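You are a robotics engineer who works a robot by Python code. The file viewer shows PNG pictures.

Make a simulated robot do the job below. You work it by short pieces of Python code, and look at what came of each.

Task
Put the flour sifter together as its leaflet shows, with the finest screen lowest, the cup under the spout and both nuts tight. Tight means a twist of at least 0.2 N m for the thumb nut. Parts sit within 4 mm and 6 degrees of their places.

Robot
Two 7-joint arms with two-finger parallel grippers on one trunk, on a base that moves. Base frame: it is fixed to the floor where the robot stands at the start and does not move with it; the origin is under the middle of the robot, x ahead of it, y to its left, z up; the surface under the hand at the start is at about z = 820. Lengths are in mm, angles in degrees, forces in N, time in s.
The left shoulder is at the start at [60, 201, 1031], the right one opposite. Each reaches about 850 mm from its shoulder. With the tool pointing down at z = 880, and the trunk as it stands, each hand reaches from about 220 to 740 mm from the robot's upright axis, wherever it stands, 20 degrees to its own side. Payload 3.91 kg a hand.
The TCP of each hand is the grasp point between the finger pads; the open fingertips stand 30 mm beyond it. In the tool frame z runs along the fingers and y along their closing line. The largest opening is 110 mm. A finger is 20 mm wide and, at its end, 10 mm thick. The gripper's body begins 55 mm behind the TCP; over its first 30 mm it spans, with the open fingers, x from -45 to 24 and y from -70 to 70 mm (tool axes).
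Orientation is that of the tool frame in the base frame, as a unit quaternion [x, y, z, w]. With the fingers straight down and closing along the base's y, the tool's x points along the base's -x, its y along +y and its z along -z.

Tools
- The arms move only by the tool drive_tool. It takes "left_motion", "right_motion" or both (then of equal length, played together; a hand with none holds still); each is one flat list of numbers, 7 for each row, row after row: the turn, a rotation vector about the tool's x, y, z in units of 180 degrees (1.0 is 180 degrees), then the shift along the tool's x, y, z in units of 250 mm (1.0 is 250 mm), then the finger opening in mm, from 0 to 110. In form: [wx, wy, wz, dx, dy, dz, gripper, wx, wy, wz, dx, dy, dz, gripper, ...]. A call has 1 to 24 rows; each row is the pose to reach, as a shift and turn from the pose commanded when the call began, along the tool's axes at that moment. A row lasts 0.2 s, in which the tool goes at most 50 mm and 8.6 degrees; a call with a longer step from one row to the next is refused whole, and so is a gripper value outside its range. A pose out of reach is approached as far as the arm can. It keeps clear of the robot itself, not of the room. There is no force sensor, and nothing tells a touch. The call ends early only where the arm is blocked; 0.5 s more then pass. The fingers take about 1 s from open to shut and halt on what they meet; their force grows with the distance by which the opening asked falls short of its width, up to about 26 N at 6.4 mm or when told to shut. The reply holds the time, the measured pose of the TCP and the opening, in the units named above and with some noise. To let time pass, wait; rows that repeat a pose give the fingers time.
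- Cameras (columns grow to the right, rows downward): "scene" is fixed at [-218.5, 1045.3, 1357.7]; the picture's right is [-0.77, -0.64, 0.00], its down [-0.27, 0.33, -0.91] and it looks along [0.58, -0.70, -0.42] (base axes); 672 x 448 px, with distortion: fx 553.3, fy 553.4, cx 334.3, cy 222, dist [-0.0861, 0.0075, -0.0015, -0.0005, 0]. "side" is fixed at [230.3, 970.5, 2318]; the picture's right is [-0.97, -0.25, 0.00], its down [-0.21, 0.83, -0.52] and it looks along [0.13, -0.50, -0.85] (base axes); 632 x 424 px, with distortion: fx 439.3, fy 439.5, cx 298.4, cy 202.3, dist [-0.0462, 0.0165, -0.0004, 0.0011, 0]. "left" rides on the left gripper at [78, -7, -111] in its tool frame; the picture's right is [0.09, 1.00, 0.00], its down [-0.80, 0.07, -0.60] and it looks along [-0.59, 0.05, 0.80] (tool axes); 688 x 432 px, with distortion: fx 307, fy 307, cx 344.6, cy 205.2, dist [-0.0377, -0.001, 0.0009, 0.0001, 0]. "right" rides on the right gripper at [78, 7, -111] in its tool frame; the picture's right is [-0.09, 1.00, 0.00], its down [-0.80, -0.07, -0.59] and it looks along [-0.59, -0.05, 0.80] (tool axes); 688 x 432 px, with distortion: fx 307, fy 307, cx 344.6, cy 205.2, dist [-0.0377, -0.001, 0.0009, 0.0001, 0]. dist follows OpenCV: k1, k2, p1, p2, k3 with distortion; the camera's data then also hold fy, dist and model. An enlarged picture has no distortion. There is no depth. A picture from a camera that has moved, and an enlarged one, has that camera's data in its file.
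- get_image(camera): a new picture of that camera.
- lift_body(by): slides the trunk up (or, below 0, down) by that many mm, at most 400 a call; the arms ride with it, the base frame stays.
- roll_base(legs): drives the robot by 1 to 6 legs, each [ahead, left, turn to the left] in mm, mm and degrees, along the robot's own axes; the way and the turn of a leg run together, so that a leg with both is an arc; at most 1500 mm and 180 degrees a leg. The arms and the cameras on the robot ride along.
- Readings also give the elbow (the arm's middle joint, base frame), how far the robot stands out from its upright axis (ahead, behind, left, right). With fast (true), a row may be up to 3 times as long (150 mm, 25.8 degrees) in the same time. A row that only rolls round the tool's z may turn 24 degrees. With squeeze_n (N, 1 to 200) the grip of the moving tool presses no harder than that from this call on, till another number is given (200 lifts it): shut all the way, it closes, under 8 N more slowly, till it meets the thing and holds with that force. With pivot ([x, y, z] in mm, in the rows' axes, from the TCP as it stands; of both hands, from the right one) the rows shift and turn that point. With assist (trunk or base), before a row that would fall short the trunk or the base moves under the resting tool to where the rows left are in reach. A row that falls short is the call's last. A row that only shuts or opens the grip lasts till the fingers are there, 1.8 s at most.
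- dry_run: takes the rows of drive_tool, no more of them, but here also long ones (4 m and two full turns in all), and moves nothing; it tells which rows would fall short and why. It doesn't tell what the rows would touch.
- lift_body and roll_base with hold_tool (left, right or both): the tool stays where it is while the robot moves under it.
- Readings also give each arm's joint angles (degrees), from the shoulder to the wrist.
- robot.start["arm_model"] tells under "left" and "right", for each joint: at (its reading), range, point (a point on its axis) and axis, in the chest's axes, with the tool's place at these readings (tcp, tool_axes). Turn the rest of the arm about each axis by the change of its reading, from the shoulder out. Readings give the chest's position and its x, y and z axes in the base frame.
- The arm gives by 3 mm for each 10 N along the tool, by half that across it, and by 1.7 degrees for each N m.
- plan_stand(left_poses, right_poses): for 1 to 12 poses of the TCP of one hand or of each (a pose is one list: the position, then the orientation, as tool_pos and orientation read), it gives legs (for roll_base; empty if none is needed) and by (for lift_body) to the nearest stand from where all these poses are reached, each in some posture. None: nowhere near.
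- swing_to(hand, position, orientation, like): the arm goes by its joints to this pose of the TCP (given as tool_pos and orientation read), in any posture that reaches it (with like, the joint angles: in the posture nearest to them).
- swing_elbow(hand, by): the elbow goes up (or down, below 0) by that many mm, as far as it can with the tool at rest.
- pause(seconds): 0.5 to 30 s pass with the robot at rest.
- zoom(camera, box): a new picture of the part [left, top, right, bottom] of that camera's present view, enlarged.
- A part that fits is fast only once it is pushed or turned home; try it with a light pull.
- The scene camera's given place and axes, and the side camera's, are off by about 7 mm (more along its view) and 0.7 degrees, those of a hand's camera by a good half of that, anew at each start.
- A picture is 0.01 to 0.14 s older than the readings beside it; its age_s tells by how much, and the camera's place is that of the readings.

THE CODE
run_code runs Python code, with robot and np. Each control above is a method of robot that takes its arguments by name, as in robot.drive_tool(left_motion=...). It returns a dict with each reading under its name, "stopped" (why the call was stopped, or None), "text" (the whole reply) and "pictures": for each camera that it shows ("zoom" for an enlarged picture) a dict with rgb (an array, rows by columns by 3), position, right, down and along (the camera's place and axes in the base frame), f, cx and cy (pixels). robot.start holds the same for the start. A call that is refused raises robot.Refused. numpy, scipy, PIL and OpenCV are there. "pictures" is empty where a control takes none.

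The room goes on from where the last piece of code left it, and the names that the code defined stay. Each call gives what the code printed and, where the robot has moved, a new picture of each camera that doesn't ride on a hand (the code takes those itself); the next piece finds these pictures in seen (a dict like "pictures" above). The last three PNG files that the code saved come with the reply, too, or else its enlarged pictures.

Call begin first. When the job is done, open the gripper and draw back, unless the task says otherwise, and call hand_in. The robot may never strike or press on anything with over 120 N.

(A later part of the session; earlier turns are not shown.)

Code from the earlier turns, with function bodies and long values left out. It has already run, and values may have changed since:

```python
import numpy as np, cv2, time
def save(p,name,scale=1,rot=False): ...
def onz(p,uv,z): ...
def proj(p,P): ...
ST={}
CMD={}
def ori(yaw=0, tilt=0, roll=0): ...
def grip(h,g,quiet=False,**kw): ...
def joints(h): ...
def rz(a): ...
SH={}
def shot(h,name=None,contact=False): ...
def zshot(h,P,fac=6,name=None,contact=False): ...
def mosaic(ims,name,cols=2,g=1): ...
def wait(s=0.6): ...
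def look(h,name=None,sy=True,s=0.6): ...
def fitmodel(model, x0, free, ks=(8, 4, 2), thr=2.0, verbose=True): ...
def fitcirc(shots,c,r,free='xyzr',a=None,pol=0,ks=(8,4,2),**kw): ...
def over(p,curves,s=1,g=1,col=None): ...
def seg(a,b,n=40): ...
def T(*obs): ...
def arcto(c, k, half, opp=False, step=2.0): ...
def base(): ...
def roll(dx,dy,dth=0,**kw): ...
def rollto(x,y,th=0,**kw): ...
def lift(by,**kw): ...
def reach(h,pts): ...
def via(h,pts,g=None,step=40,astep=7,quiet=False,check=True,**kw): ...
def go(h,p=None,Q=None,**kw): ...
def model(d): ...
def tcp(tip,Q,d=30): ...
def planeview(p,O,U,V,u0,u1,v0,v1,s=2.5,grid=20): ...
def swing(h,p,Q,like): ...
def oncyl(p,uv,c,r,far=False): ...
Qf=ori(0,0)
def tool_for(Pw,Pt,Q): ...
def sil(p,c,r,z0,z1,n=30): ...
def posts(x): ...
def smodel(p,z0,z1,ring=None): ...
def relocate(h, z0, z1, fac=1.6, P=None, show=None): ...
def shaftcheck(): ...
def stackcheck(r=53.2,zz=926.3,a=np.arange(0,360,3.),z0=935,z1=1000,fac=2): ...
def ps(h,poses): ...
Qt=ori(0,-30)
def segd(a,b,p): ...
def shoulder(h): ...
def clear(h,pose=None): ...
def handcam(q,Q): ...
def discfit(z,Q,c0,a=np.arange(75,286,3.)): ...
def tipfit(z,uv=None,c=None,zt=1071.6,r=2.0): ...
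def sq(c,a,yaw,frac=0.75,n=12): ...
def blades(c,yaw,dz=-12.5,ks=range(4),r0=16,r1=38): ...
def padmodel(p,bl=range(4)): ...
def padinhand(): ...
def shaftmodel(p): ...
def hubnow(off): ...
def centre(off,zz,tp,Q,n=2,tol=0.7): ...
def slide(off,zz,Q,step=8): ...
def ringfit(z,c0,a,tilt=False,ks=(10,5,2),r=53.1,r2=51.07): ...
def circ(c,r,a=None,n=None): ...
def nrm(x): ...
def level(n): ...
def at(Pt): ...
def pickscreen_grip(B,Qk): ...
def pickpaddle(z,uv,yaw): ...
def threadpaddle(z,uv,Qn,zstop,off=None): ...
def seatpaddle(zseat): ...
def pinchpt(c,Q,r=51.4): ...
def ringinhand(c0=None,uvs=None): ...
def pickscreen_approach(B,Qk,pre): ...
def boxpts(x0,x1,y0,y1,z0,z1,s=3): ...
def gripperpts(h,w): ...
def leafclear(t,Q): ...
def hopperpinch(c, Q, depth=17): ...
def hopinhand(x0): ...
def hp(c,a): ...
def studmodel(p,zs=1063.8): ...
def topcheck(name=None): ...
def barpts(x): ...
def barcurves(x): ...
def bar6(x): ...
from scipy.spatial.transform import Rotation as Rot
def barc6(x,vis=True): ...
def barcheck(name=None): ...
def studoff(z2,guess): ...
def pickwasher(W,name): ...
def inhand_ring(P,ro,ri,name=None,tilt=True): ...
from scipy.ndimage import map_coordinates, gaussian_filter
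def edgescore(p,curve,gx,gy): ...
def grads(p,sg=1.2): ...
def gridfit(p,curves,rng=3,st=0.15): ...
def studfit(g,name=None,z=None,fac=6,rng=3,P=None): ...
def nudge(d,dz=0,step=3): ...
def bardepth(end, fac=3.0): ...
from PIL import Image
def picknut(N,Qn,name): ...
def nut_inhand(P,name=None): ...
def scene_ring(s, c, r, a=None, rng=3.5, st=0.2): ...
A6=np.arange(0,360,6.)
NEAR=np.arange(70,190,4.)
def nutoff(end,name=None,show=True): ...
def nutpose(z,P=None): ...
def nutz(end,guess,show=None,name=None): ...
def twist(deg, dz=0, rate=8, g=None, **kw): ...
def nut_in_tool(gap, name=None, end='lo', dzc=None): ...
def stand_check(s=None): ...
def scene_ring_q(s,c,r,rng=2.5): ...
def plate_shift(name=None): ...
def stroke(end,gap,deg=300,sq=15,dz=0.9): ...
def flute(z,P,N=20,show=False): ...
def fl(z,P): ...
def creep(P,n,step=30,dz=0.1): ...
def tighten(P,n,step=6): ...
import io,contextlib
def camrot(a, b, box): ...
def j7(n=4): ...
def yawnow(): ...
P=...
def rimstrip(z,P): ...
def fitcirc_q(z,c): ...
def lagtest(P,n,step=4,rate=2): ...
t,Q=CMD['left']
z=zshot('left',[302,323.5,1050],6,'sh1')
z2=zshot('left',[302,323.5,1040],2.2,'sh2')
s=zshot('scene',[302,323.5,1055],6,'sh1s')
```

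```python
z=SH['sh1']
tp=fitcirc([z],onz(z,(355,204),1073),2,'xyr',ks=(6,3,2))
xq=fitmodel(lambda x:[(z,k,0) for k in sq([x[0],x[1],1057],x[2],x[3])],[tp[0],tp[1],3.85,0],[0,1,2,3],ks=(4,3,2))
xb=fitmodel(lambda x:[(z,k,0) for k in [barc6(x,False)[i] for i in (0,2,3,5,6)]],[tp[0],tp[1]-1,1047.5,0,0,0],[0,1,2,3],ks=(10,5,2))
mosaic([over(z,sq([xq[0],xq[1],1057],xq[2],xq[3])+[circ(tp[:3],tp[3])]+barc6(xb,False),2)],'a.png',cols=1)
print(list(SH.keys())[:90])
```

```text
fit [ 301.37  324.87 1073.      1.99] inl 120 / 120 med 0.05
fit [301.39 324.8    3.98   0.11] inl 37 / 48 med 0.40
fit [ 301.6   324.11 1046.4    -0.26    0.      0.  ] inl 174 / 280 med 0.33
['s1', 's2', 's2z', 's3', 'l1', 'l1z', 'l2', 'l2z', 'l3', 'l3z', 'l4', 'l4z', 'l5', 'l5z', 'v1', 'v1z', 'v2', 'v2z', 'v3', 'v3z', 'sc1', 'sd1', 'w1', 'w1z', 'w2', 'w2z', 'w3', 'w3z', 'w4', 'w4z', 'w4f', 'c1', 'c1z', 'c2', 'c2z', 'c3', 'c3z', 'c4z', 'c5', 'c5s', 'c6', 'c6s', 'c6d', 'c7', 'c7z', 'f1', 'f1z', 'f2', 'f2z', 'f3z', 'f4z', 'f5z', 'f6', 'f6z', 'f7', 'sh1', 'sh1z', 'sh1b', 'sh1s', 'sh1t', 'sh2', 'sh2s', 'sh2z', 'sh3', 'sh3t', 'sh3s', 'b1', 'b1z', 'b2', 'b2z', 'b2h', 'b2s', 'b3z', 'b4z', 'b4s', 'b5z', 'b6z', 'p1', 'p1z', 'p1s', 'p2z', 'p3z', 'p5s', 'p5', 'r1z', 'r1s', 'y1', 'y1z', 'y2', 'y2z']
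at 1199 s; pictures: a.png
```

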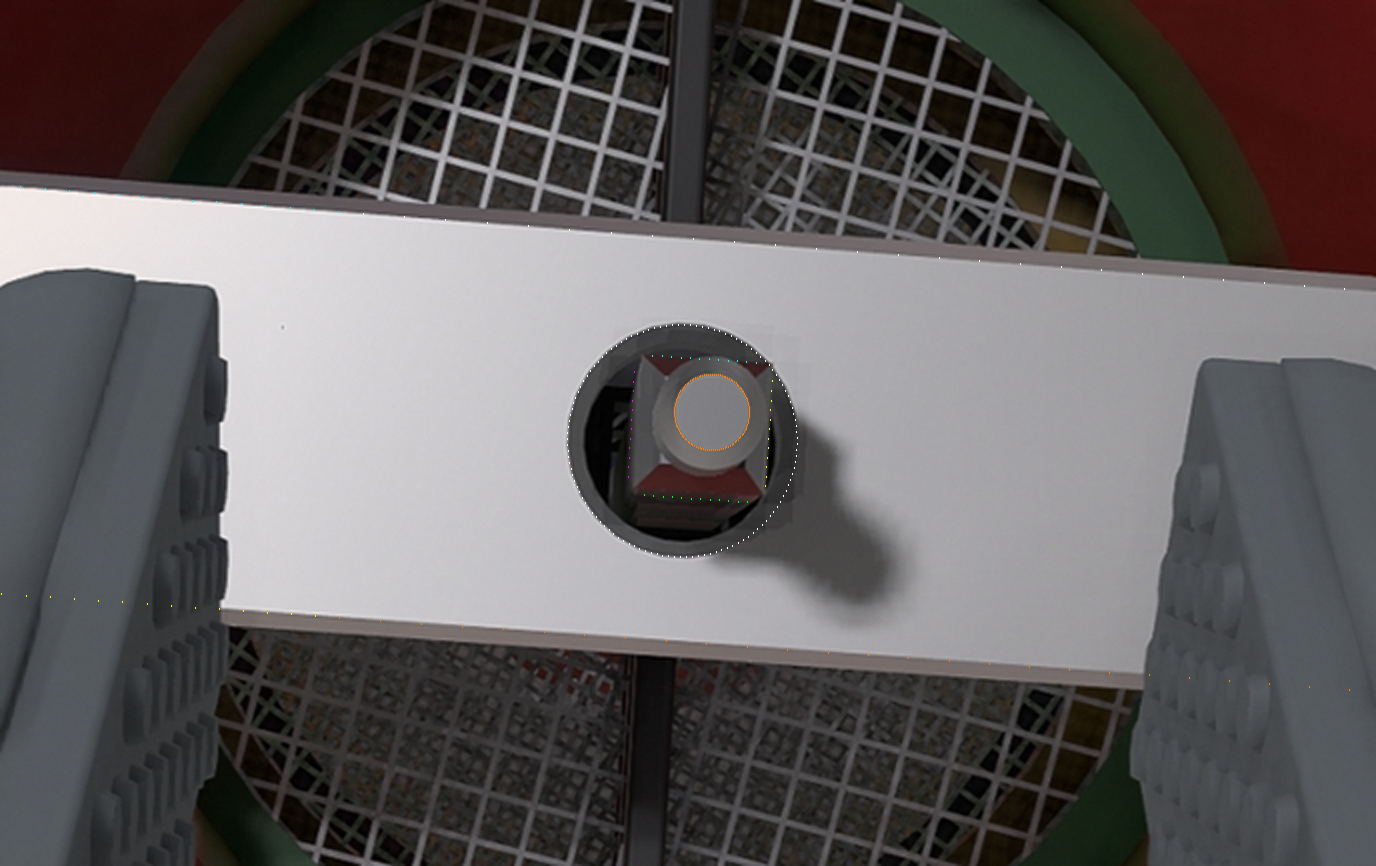

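```python
look('right'); print(CMD['right'][0])
via('right',[([400,-300,1170],ori(0,40))],step=30); look('right')
p=shot('right','lf1'); save(p,'a.png',2)
```

```text
[ 307.62 -302.26 1231.04]
right pos [ 398.9 -300.8 1167.9] err [-1.1 -0.8 -2.1] rot err [-0.15 -0.13  0.07] w 44.1 t 1201.5
at 1202 s; pictures: scene, side, a.png
```

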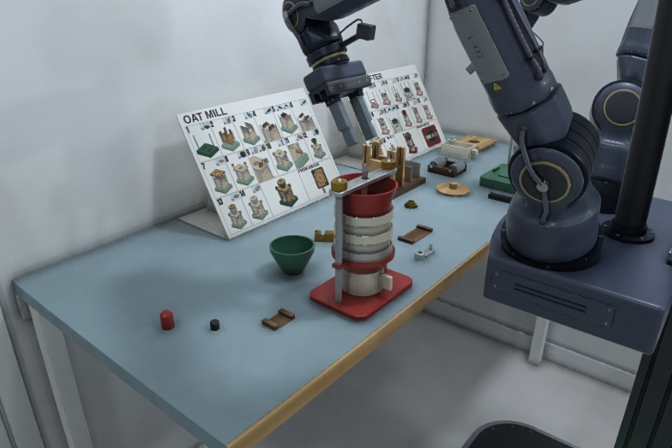

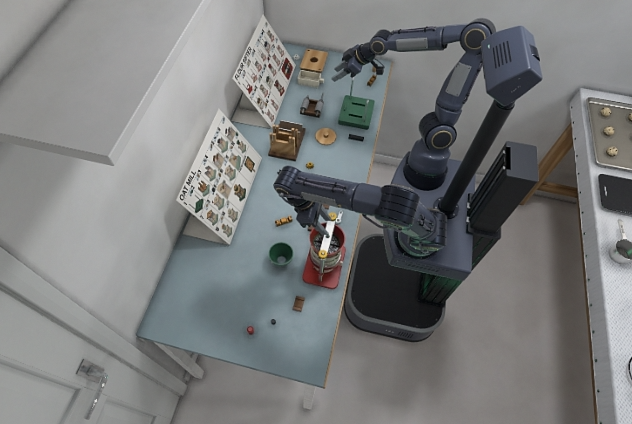

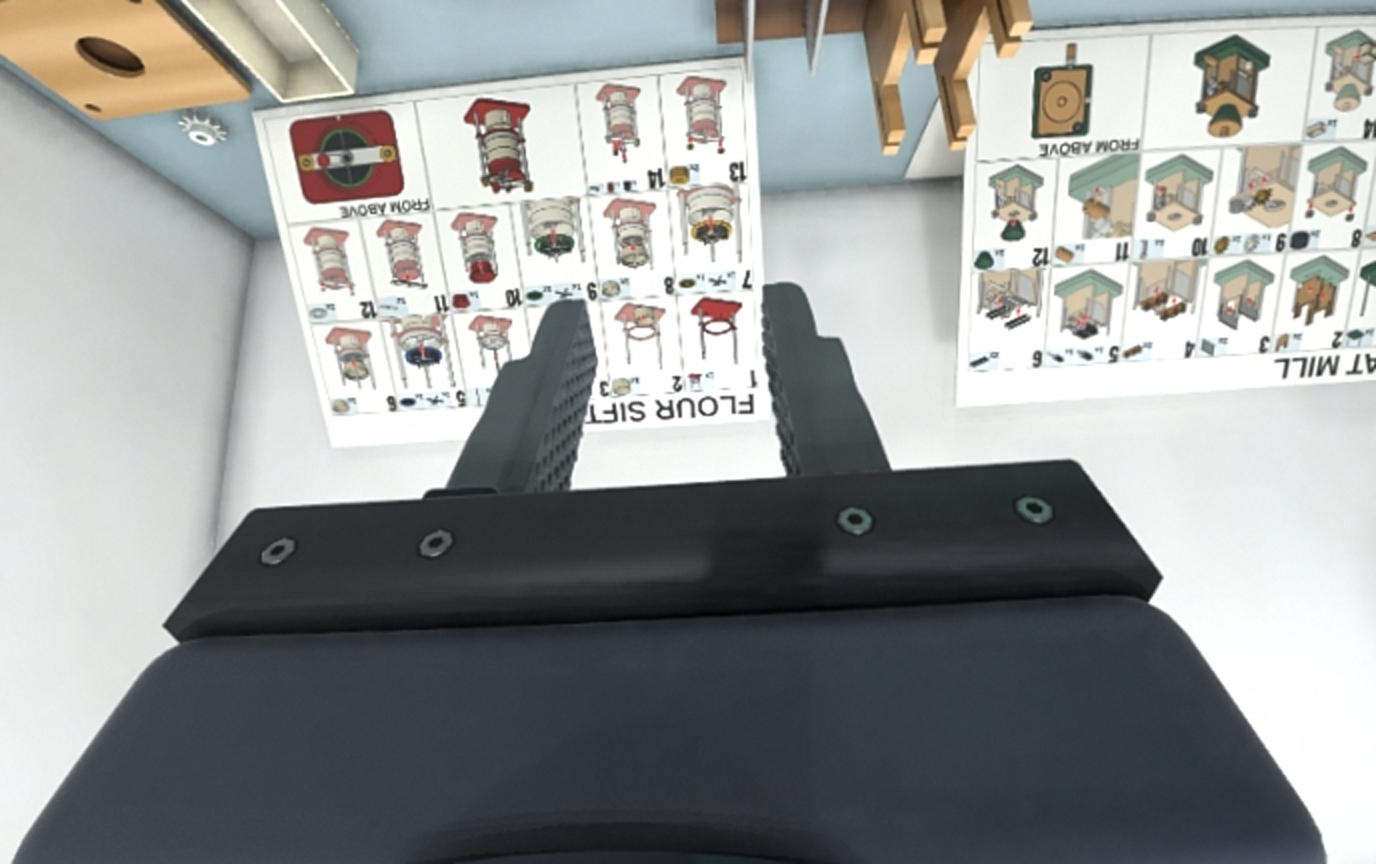

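```python
ims=[]
for box in [(262,30,377,102),(190,38,305,110),(120,44,235,116)]:
    r=robot.zoom(camera='right',box=list(box)); ims.append(Image.fromarray(r['pictures']['zoom']['rgb'][::-1,::-1]))
ims[0].resize((1376,864),Image.LANCZOS).save('a.png'); ims[1].resize((1376,864),Image.LANCZOS).save('b.png'); ims[2].resize((1032,648),Image.LANCZOS).save('c.png')
```

```text
at 1202 s; pictures: a.png, b.png, c.png
```

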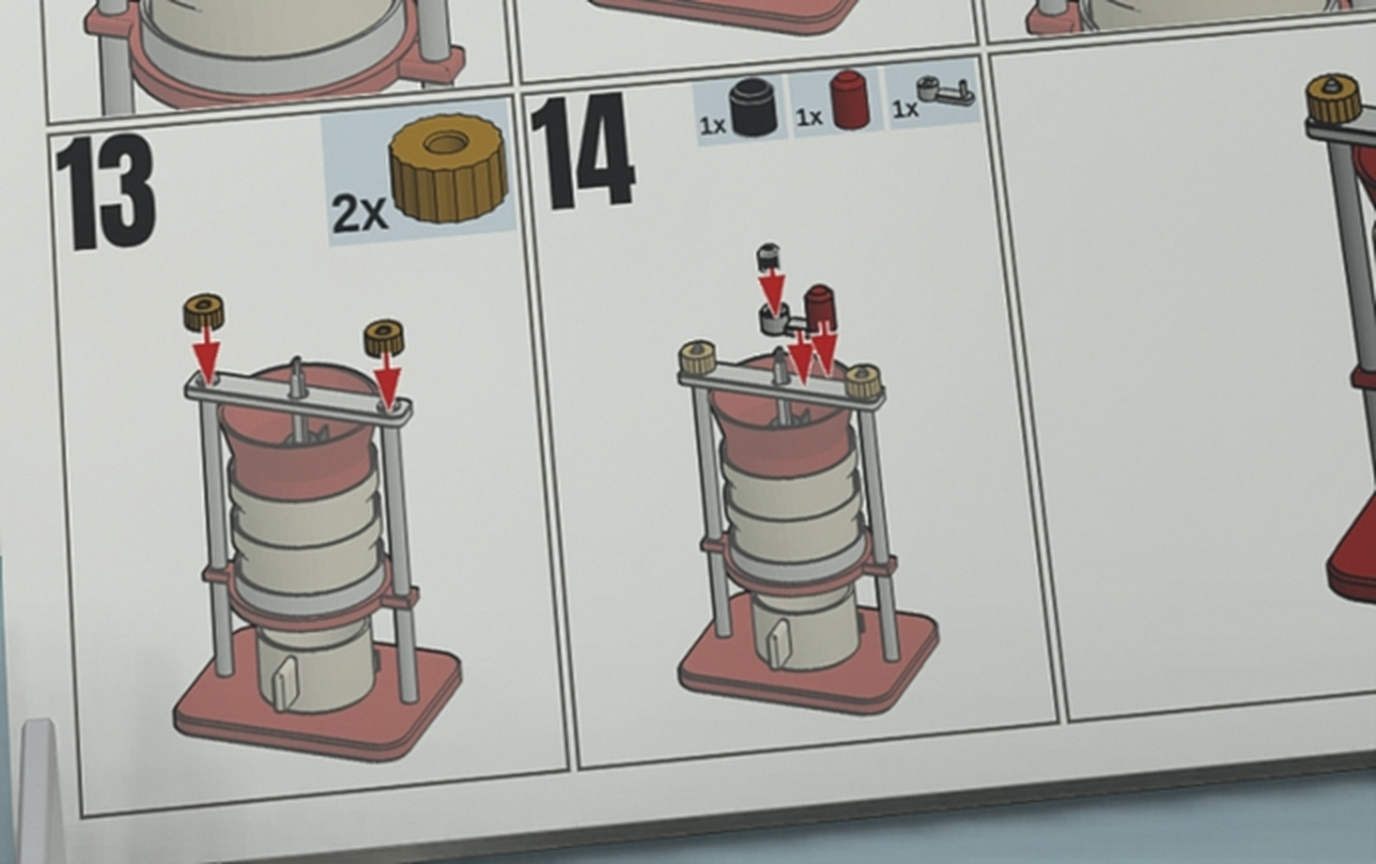

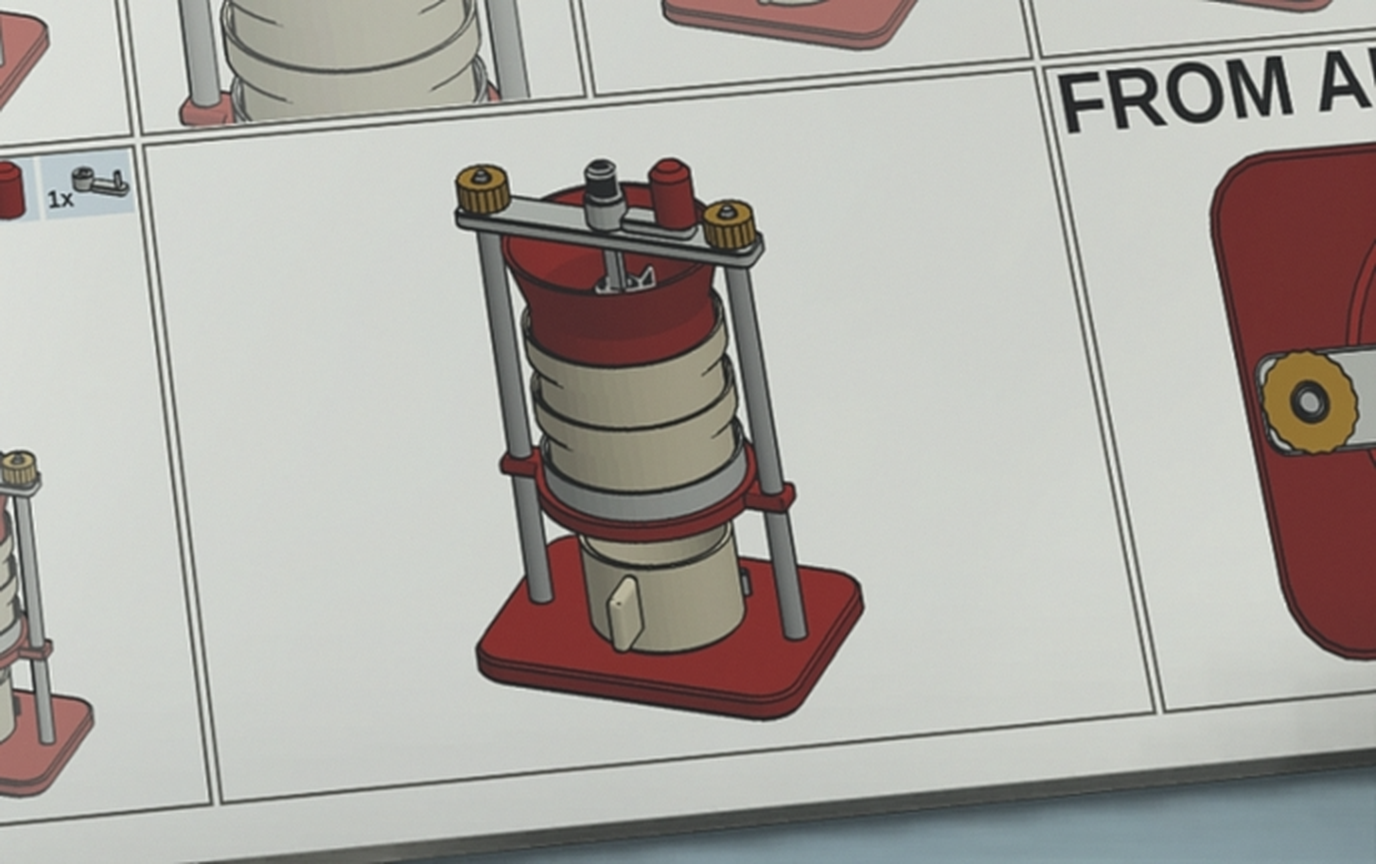

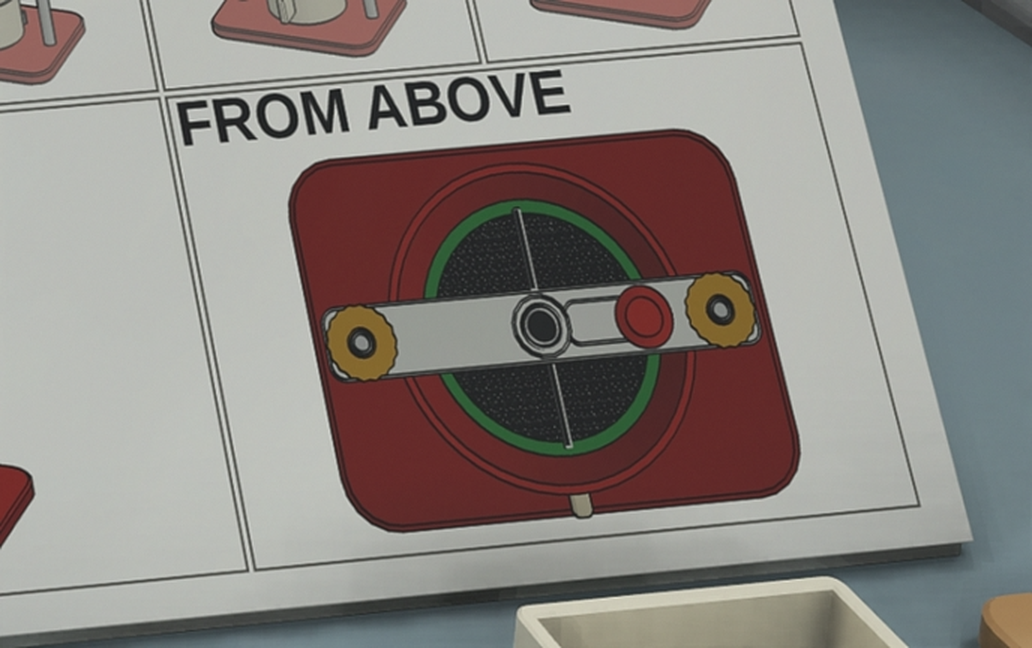

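```python
via('right',[([310,-305,1230],ori(0,0))],step=30)
Qc=ori(86,0)
via('left',[([320,250,1150],ori(30,0)),([292,125,1140],Qc),([290,130,930],Qc)],g=40,step=35); look('left'); joints('left'); clear('left')
z=zshot('left',[289,125,832],3.5,'k1'); s=zshot('scene',[289,125,832],6,'k1s')
mosaic([over(z,[],2),over(s,[],2)],'a.png',cols=1)
```

```text
right pos [ 310.6 -303.9 1232.2] err [0.6 1.1 2.2] rot err [ 0.46 -0.11 -0.23] w 44.1 t 1204.3
left pos [289.2 128.7 930.7] err [-0.8 -1.3  0.7] rot err [-0.08 -0.08  0.03] w 39.7 t 1209.2
left [-23.2, 40.7, 3.3, 122.3, -40.1, 32.5, 148.3] elbow [207.7, 279.3, 1398.6] chest [-50.1, 67.4, 1128.5]
left arm clearance to posts 93 elbow [ 207.7  279.3 1398.6]
at 1210 s; pictures: scene, side, a.png
```

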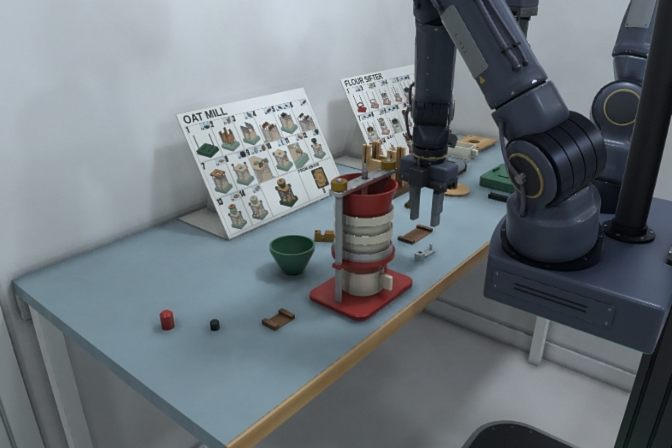

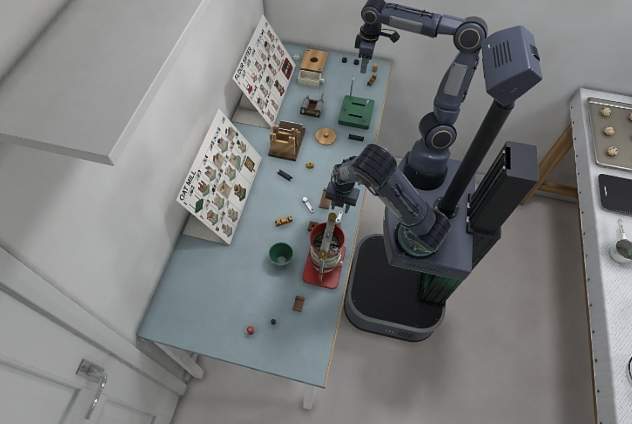

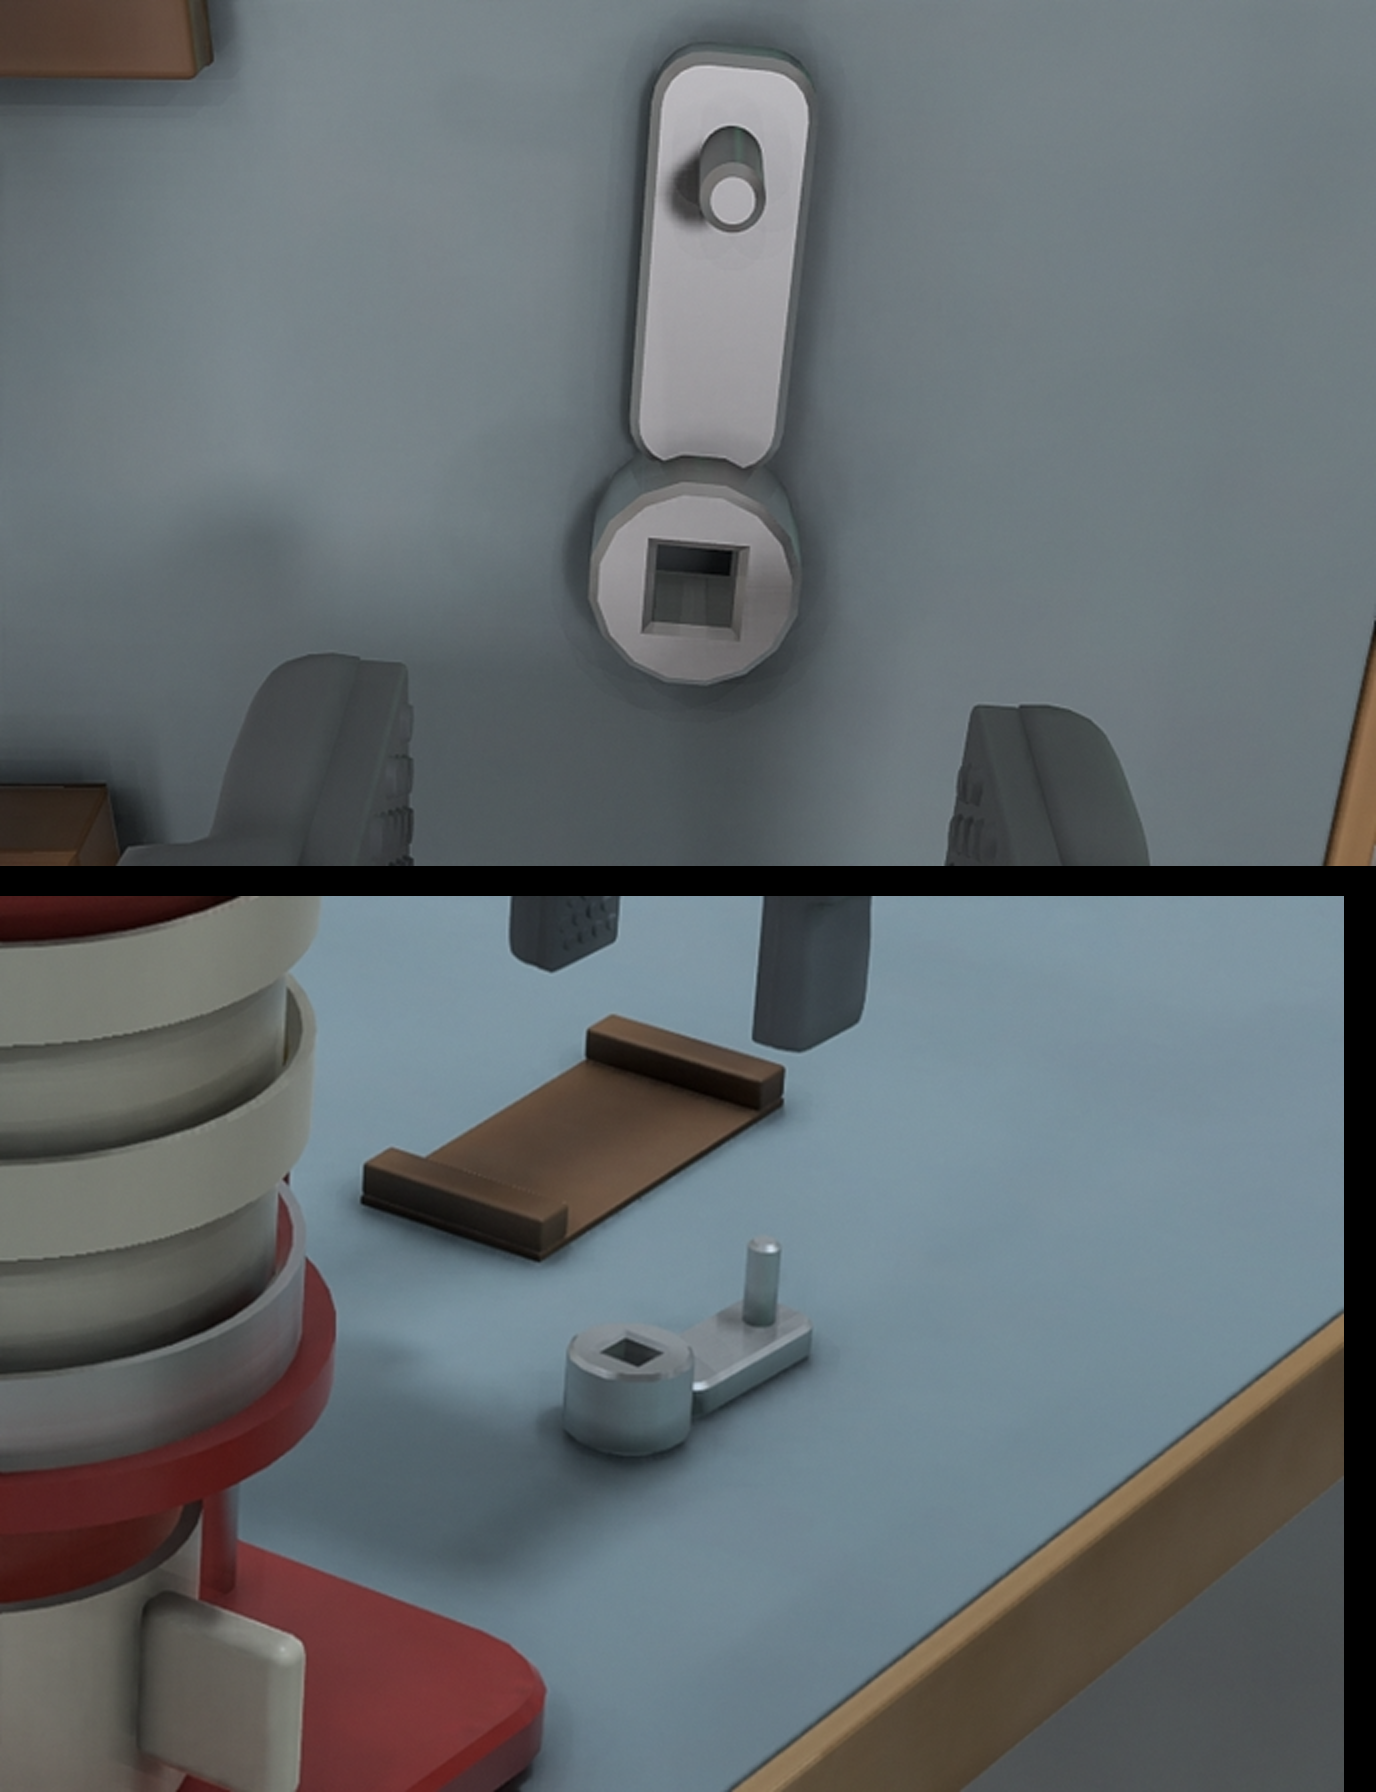

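```python
z=SH['k1'];s=SH['k1s']
H=T((z,(347.3,295)),(s,(315,227.3))); Pn=T((z,(366.5,100)),(s,(382,173))); print(H,Pn)
H=H[0];Pn=Pn[0]
# square corners
cs=[((324,269.5),(311.5,220)),((374.5,273),(331.5,227.5)),((370.5,320.5),(319,235.5)),((320.3,316.3),(298.5,227.8))]
for a,b in cs: print(T((z,a),(s,b)))
d=Pn-H; print('arm',np.hypot(*d[:2]),np.degrees(np.arctan2(d[0],-d[1])))
def crank(x):
    c=np.array(x[:3]);R=rz(x[3])*Rot.from_euler('x',x[4],degrees=True)
    e=sq([0,0,0],x[5],0,0.8)+[circ([0,0,0],x[6]),circ([0,-x[7],x[8]],2.0),seg([x[9],-16,x[10]],[x[9],-42,x[10]]),seg([-x[9],-16,x[10]],[-x[9],-42,x[10]])]
    return [c+R.apply(k) for k in e]
x0=[*H,np.degrees(np.arctan2(d[0],-d[1])),0,5.1,9.7,np.hypot(*d[:2]),d[2],7,-7]
CK=fitmodel(lambda x:[(z,k,0) for k in crank(x)],x0,[0,1,3,5,6,7,9],ks=(5,3,2))
mosaic([over(z,crank(CK),2),over(s,crank(CK)+[circ(np.array(CK[:3])-[0,0,14],10.8,NEAR)],2)],'a.png',cols=1)
```

```text
(array([288.03, 139.86, 835.73]), [0.5, 0.5]) (array([284.95,  99.85, 842.85]), [0.5, 0.5])
(array([292.75, 134.61, 835.08]), [0.3, 0.3])
(array([283.1 , 135.51, 835.35]), [1.2, 1.2])
(array([283.11, 145.28, 836.21]), [0.5, 0.5])
(array([292.98, 144.22, 835.9 ]), [0.3, 0.3])
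arm 40.135737732986335 -4.392137562959779
fit [287.7  139.59 835.73  -4.34   0.     5.24  10.09  40.07   7.12   6.96  -7.  ] inl 341 / 368 med 0.14
at 1210 s; pictures: a.png
```

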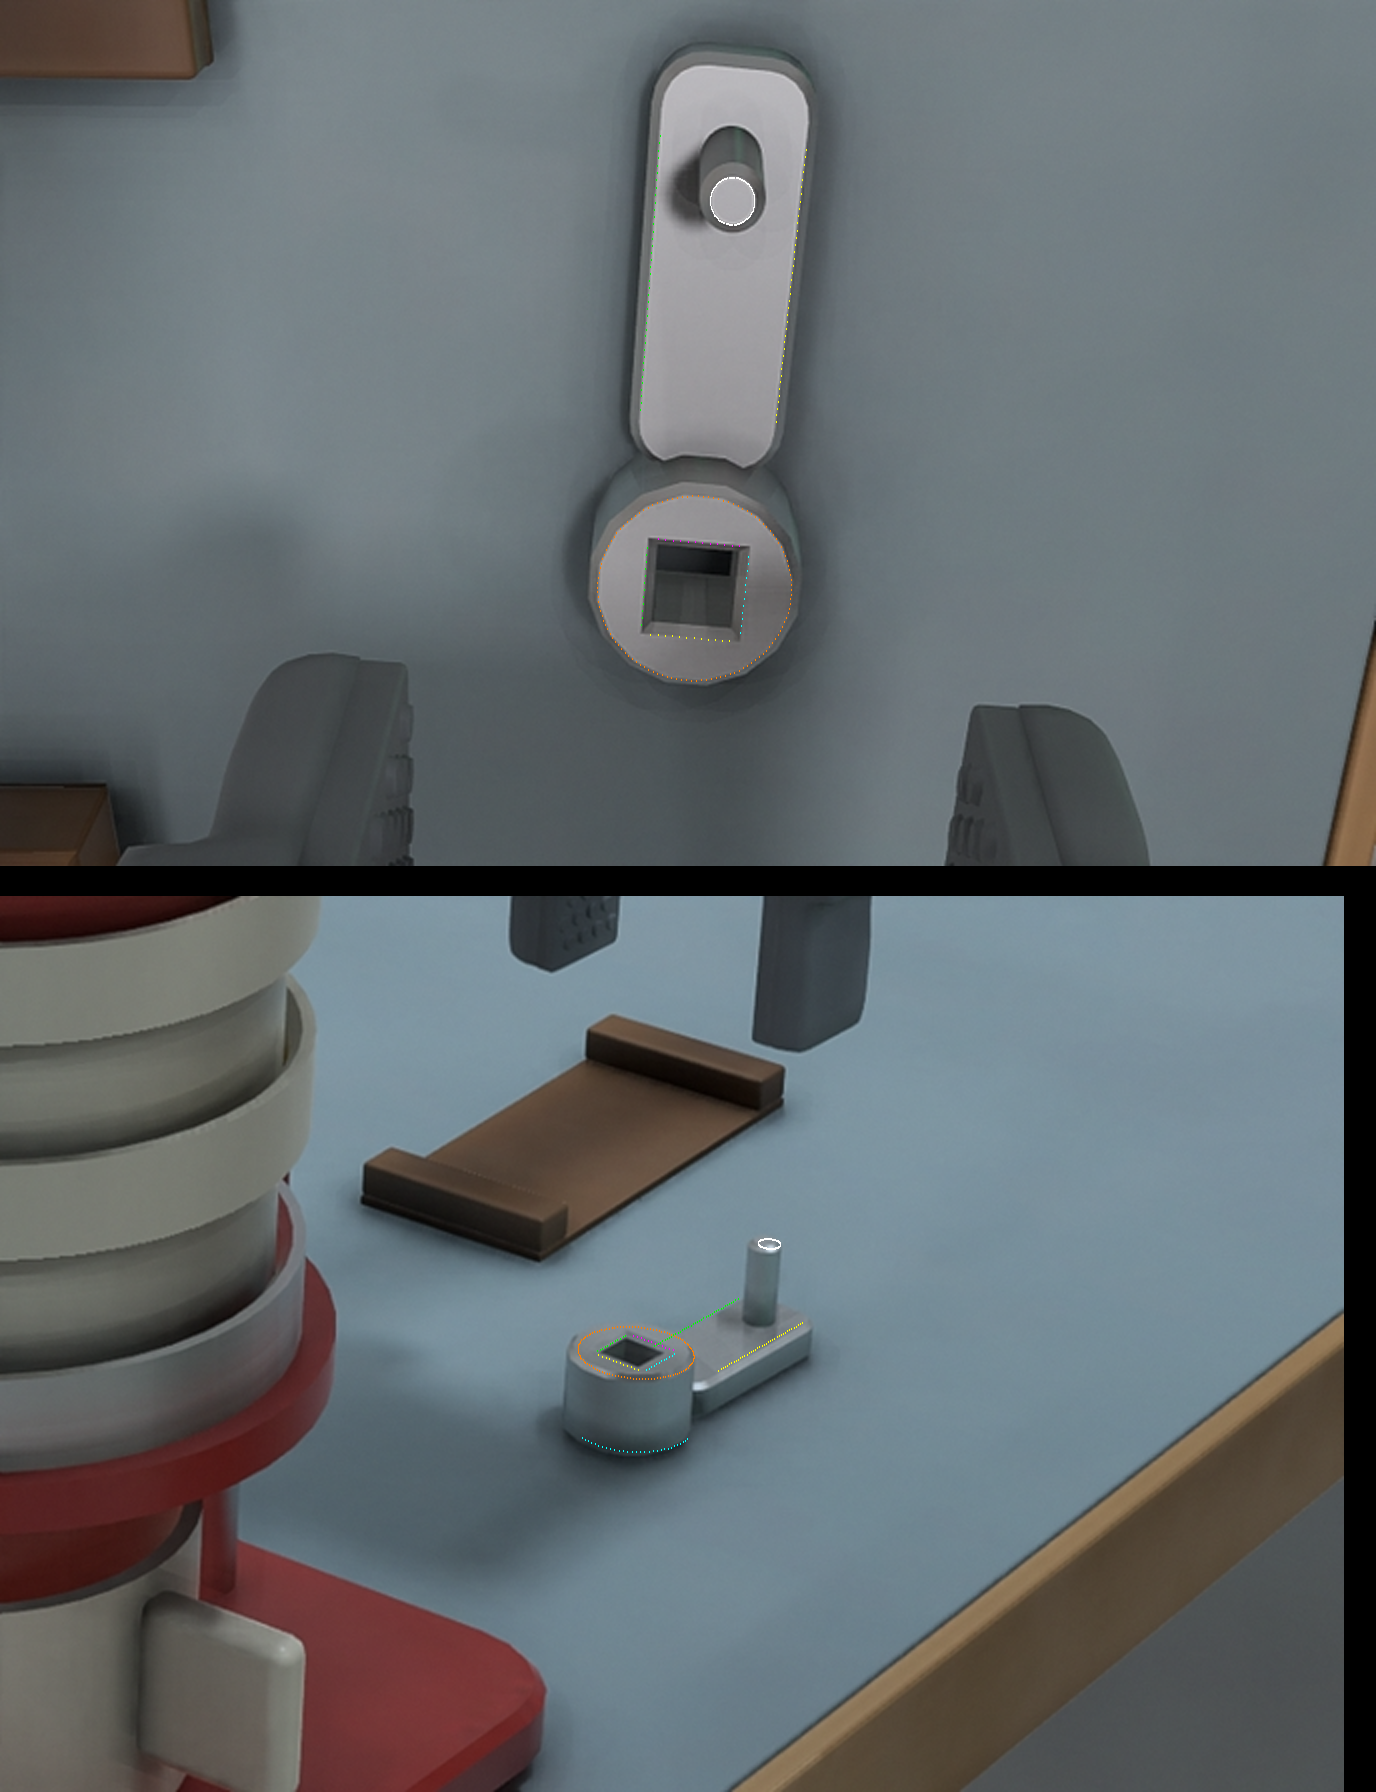

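```python
via('left',[([300,105,930],ori(20,0))],step=25); look('left'); joints('left')
z2=zshot('left',[287,122,832],4,'k2')
def crank2(x):
    return crank(x)
x0=list(CK)
xa=fitmodel(lambda x:[(z2,k,0) for k in crank(x)],x0,[0,1],ks=(10,5,3))
# register the second picture to the first by the hub, then fit all with both
z2['position']=z2['position']+np.r_[np.array(CK[:2])-xa[:2],0]
CK2=fitmodel(lambda x:[(p,k,0) for p in (z,z2) for k in crank(x)],x0,[0,1,2,3,4,5,6,7,8,9,10],ks=(5,3,2))
mosaic([over(z2,crank(CK2),2)],'a.png',cols=1)
```

```text
left pos [303.7 105.4 929.2] err [ 3.7  0.4 -0.8] rot err [ 0.19  0.27 -0.42] w 39.7 t 1212.1
left [-12.9, 45.6, 18.9, 117.3, -51.2, 41.6, 92.5] elbow [240.9, 301.5, 1370.1] chest [-50.0, 67.4, 1128.5]
fit [288.32 139.52 835.73  -4.34   0.     5.24  10.09  40.07   7.12   6.96  -7.  ] inl 264 / 368 med 0.45
fit [287.68 139.36 836.25  -4.38   0.24   5.21  10.04  39.77   6.69   7.01  -9.14] inl 711 / 736 med 0.11
at 1213 s; pictures: scene, side, a.png
```

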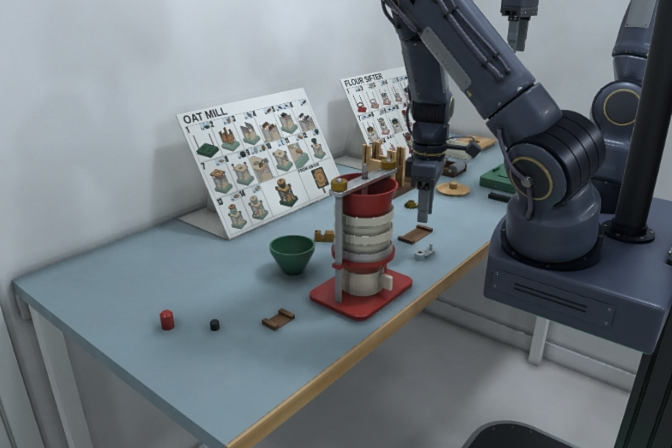

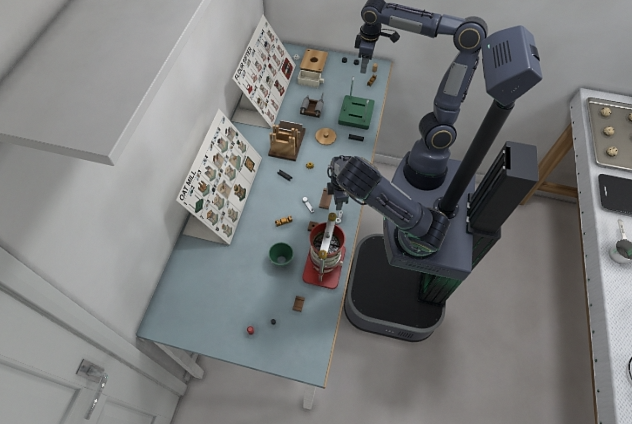

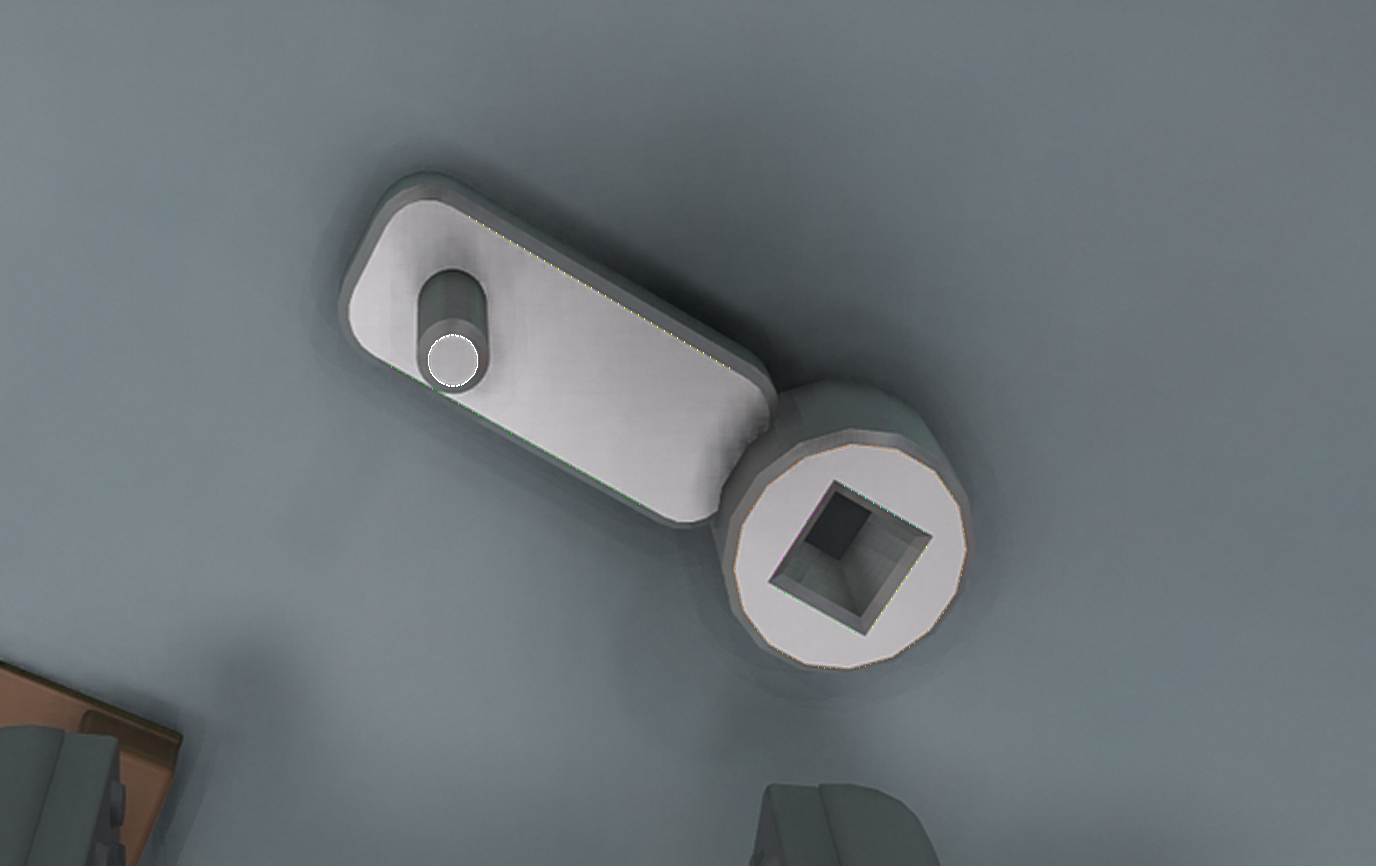

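```python
CK=np.array(CK2); CK[7]=40; CK[4]=0; CK[2]=835.9
Qc=ori(85.6,0)
via('left',[([290,130,925],Qc),([CK[0],CK[1],875],Qc)],g=36,step=20); look('left'); joints('left'); clear('left'); clear('left',([CK[0],CK[1],855],Qc))
def crankfit(name=None,free=[0,1,3],x0=None):
    x0=CK if x0 is None else x0
    z=zshot('left',np.array(x0[:3])+rz(x0[3]).apply([0,-15,0]),3,name)
    x=np.array(fitmodel(lambda x:[(z,k,0) for k in crank(x)],x0,free,ks=(10,5,3,2))); t,Q=z['tool']
    print('hub in tool',Q.inv().apply(x[:3]-t)); return x,z
x,z=crankfit()
go('left',[x[0],x[1],855.3],Qc,step=5); look('left'); x,z=crankfit('k3',x0=x); clear('left'); joints('left')
s=zshot('scene',[295,180,950],2)
mosaic([over(z,crank(x),1),over(s,[],1)],'a.png')
```

```text
left pos [288.4 139.3 876.5] err [ 0.72 -0.06  1.5 ] rot err [-0.32  0.17 -0.22] w 35.9 t 1215.7
left [-24.3, 49.5, -3.6, 122.7, -46.3, 21.8, 151.8] elbow [240.7, 251.0, 1372.9] chest [-50.0, 67.3, 1128.6]
left arm clearance to posts 63 elbow [ 240.7  251.  1372.9]
left arm clearance to posts 57 elbow [ 256.46  242.96 1355.97]
fit [288.58 139.43 835.9   -4.53   0.     5.21  10.04  40.     6.69   7.01  -9.14] inl 325 / 368 med 0.13
hub in tool [-1.16 -1.25 40.72]
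left pos [290.2 139.3 854.2] err [ 1.62 -0.13 -1.1 ] rot err [ 0.24 -0.09  0.1 ] w 35.9 t 1217.8
fit [288.9  138.44 835.9   -4.56   0.     5.21  10.04  40.     6.69   7.01  -9.14] inl 311 / 368 med 0.16
hub in tool [ 0.34  0.46 17.58]
left arm clearance to posts 59 elbow [ 248.7  226.7 1356.5]
left [-26.9, 54.2, -8.0, 121.7, -46.8, 17.1, 153.2] elbow [248.7, 226.7, 1356.5] chest [-50.0, 67.3, 1128.4]
at 1218 s; pictures: scene, side, a.png
```

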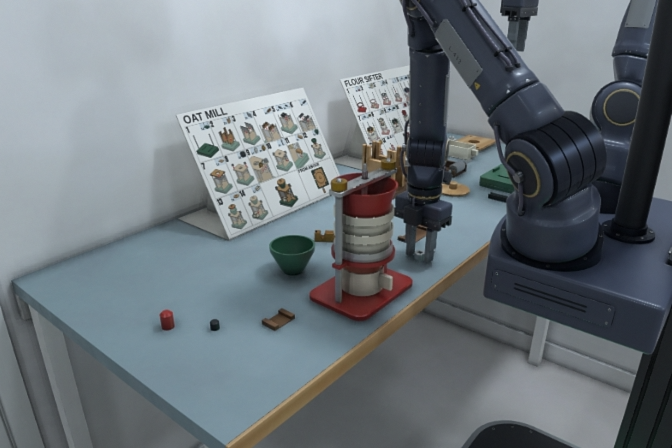

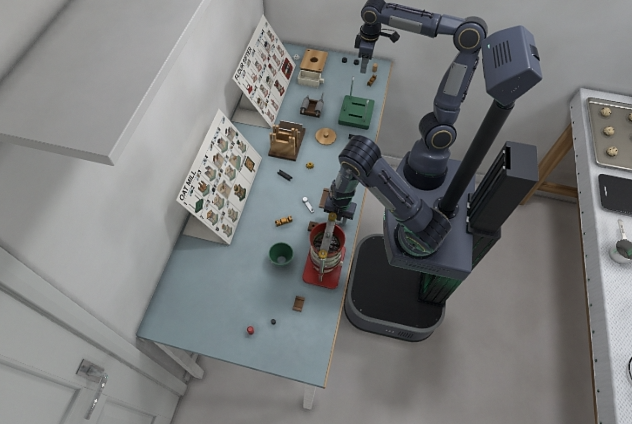

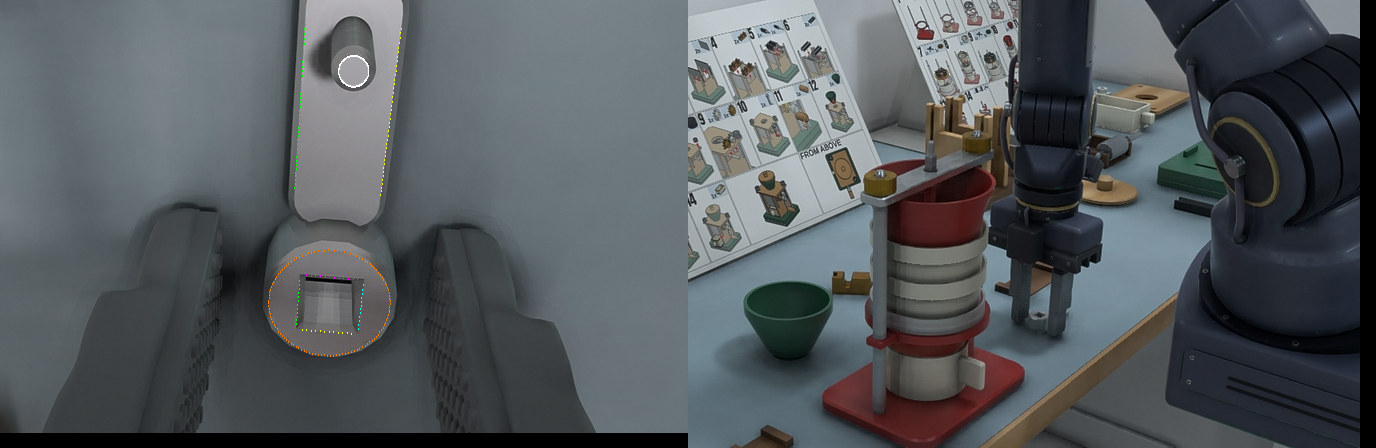

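```python
nudge([0,0],1.5); x,z=crankfit(x0=x)
grip('left',0,squeeze_n=20); wait(0.5); x,z=crankfit(x0=x); t,Q=CMD['left']
go('left',t+[0,0,25],Q,step=8); look('left')
t2,Q2=CMD['left']; x0=x.copy(); x0[:3]=t2+Q2.apply(z['tool'][1].inv().apply(x[:3]-z['tool'][0]))
x,z=crankfit('k4',x0=x0); x2,z=crankfit(free=[0,1,2,3,4],x0=x)
t,Q=z['tool']; s=zshot('scene',x[:3],6)
mosaic([over(z,crank(x2),1),over(s,crank(x2),1)],'a.png')
```

```text
fit [288.83 138.32 835.9   -4.44   0.     5.21  10.04  40.     6.69   7.01  -9.14] inl 287 / 368 med 0.18
hub in tool [ 0.8   0.63 17.96]
left pos [290.  139.5 854.1] err [0.53 0.48 0.24] rot err [-0.01  0.12 -0.25] w 21.2 t 1220.9
fit [289.6  138.42 835.9   -4.89   0.     5.21  10.04  40.     6.69   7.01  -9.14] inl 283 / 368 med 0.17
hub in tool [ 0.26 -0.1  18.05]
left pos [289.6 140.6 880.9] err [0.13 1.58 2.04] rot err [0.07 0.04 0.07] w 21.2 t 1222.6
fit [288.74 139.35 861.36  -5.02   0.     5.21  10.04  40.     6.69   7.01  -9.14] inl 286 / 368 med 0.23
hub in tool [ 0.3  -0.1  18.05]
fit [288.73 139.46 860.66  -5.03  -0.34   5.21  10.04  40.     6.69   7.01  -9.14] inl 335 / 368 med 0.09
hub in tool [ 0.2  -0.08 18.75]
at 1223 s; pictures: scene, side, a.png
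```

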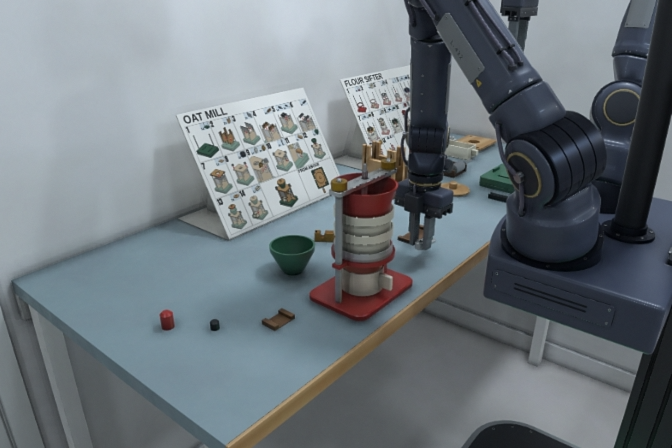

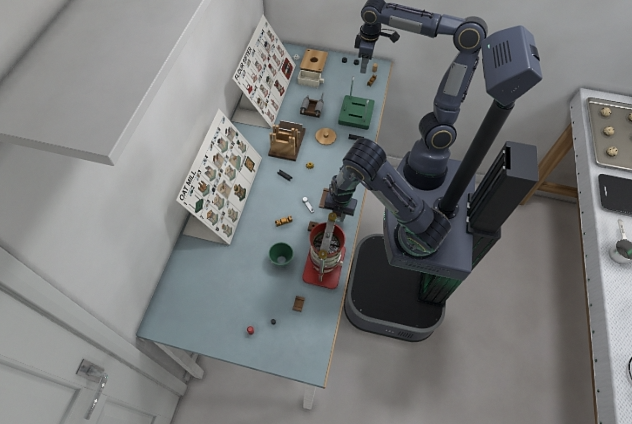

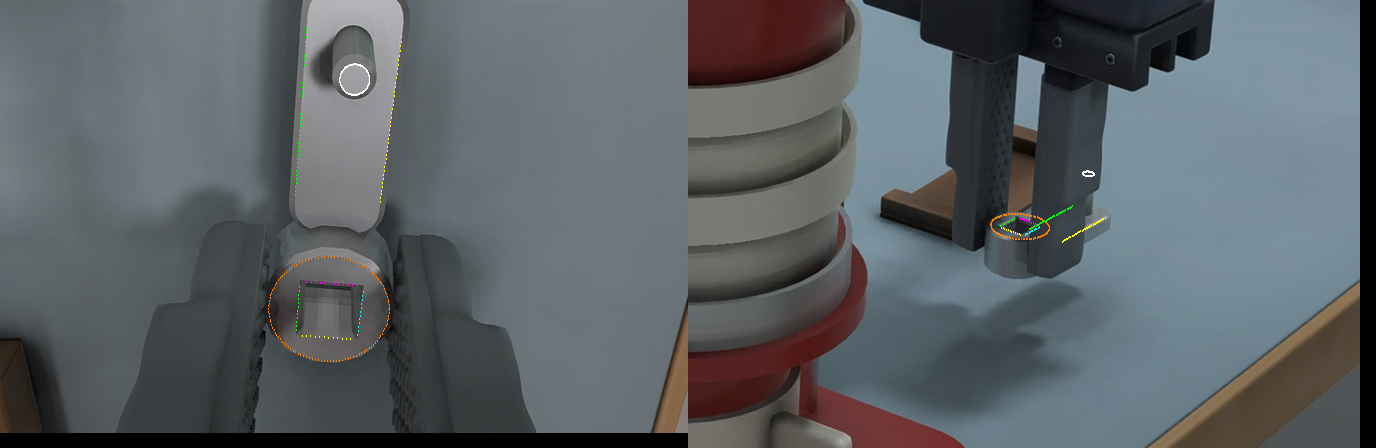

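```python
CIN=Q.inv().apply(x2[:3]-t); CB=CIN+[0,0,15]; ex=Q.apply([-1,0,0]); rel_yaw=x2[3]-np.degrees(np.arctan2(ex[1],ex[0])); print(rel_yaw)
Qk=ori(0.1-rel_yaw,0)
via('left',[([289,130,1000],Qc),([292,135,1150],Qc),([318,324.5,1150],Qk),(tool_for([318,324.5,1100],CB,Qk),Qk)],step=30); look('left'); joints('left')
def crank_now(z):
    t,Q=z['tool']; ex=Q.apply([-1,0,0]); x=CK.copy(); x[:3]=t+Q.apply(CIN); x[3]=np.degrees(np.arctan2(ex[1],ex[0]))+rel_yaw; return x
z=zshot('left',at([28,4,34]),2.6,'k5'); s=zshot('scene',[305,324,1085],6,'k5s')
x=crank_now(z)
mosaic([over(z,crank(x)+[circ([301.5,324.6,1072.5],2)],2),over(s,crank(x)+[circ([301.5,324.6,1071.6],2)],2)],'a.png',cols=1)
```

```text
-90.81746596214951
left pos [ 318.1  328.9 1132. ] err [ 0.19  4.21 -1.75] rot err [-0.24 -0.08  0.05] w 21.2 t 1227.4
left [-5.4, 3.9, -2.2, 108.8, -20.9, 69.7, 101.3] elbow [28.6, 384.1, 1446.5] chest [-49.6, 67.7, 1127.9]
at 1228 s; pictures: scene, side, a.png
```

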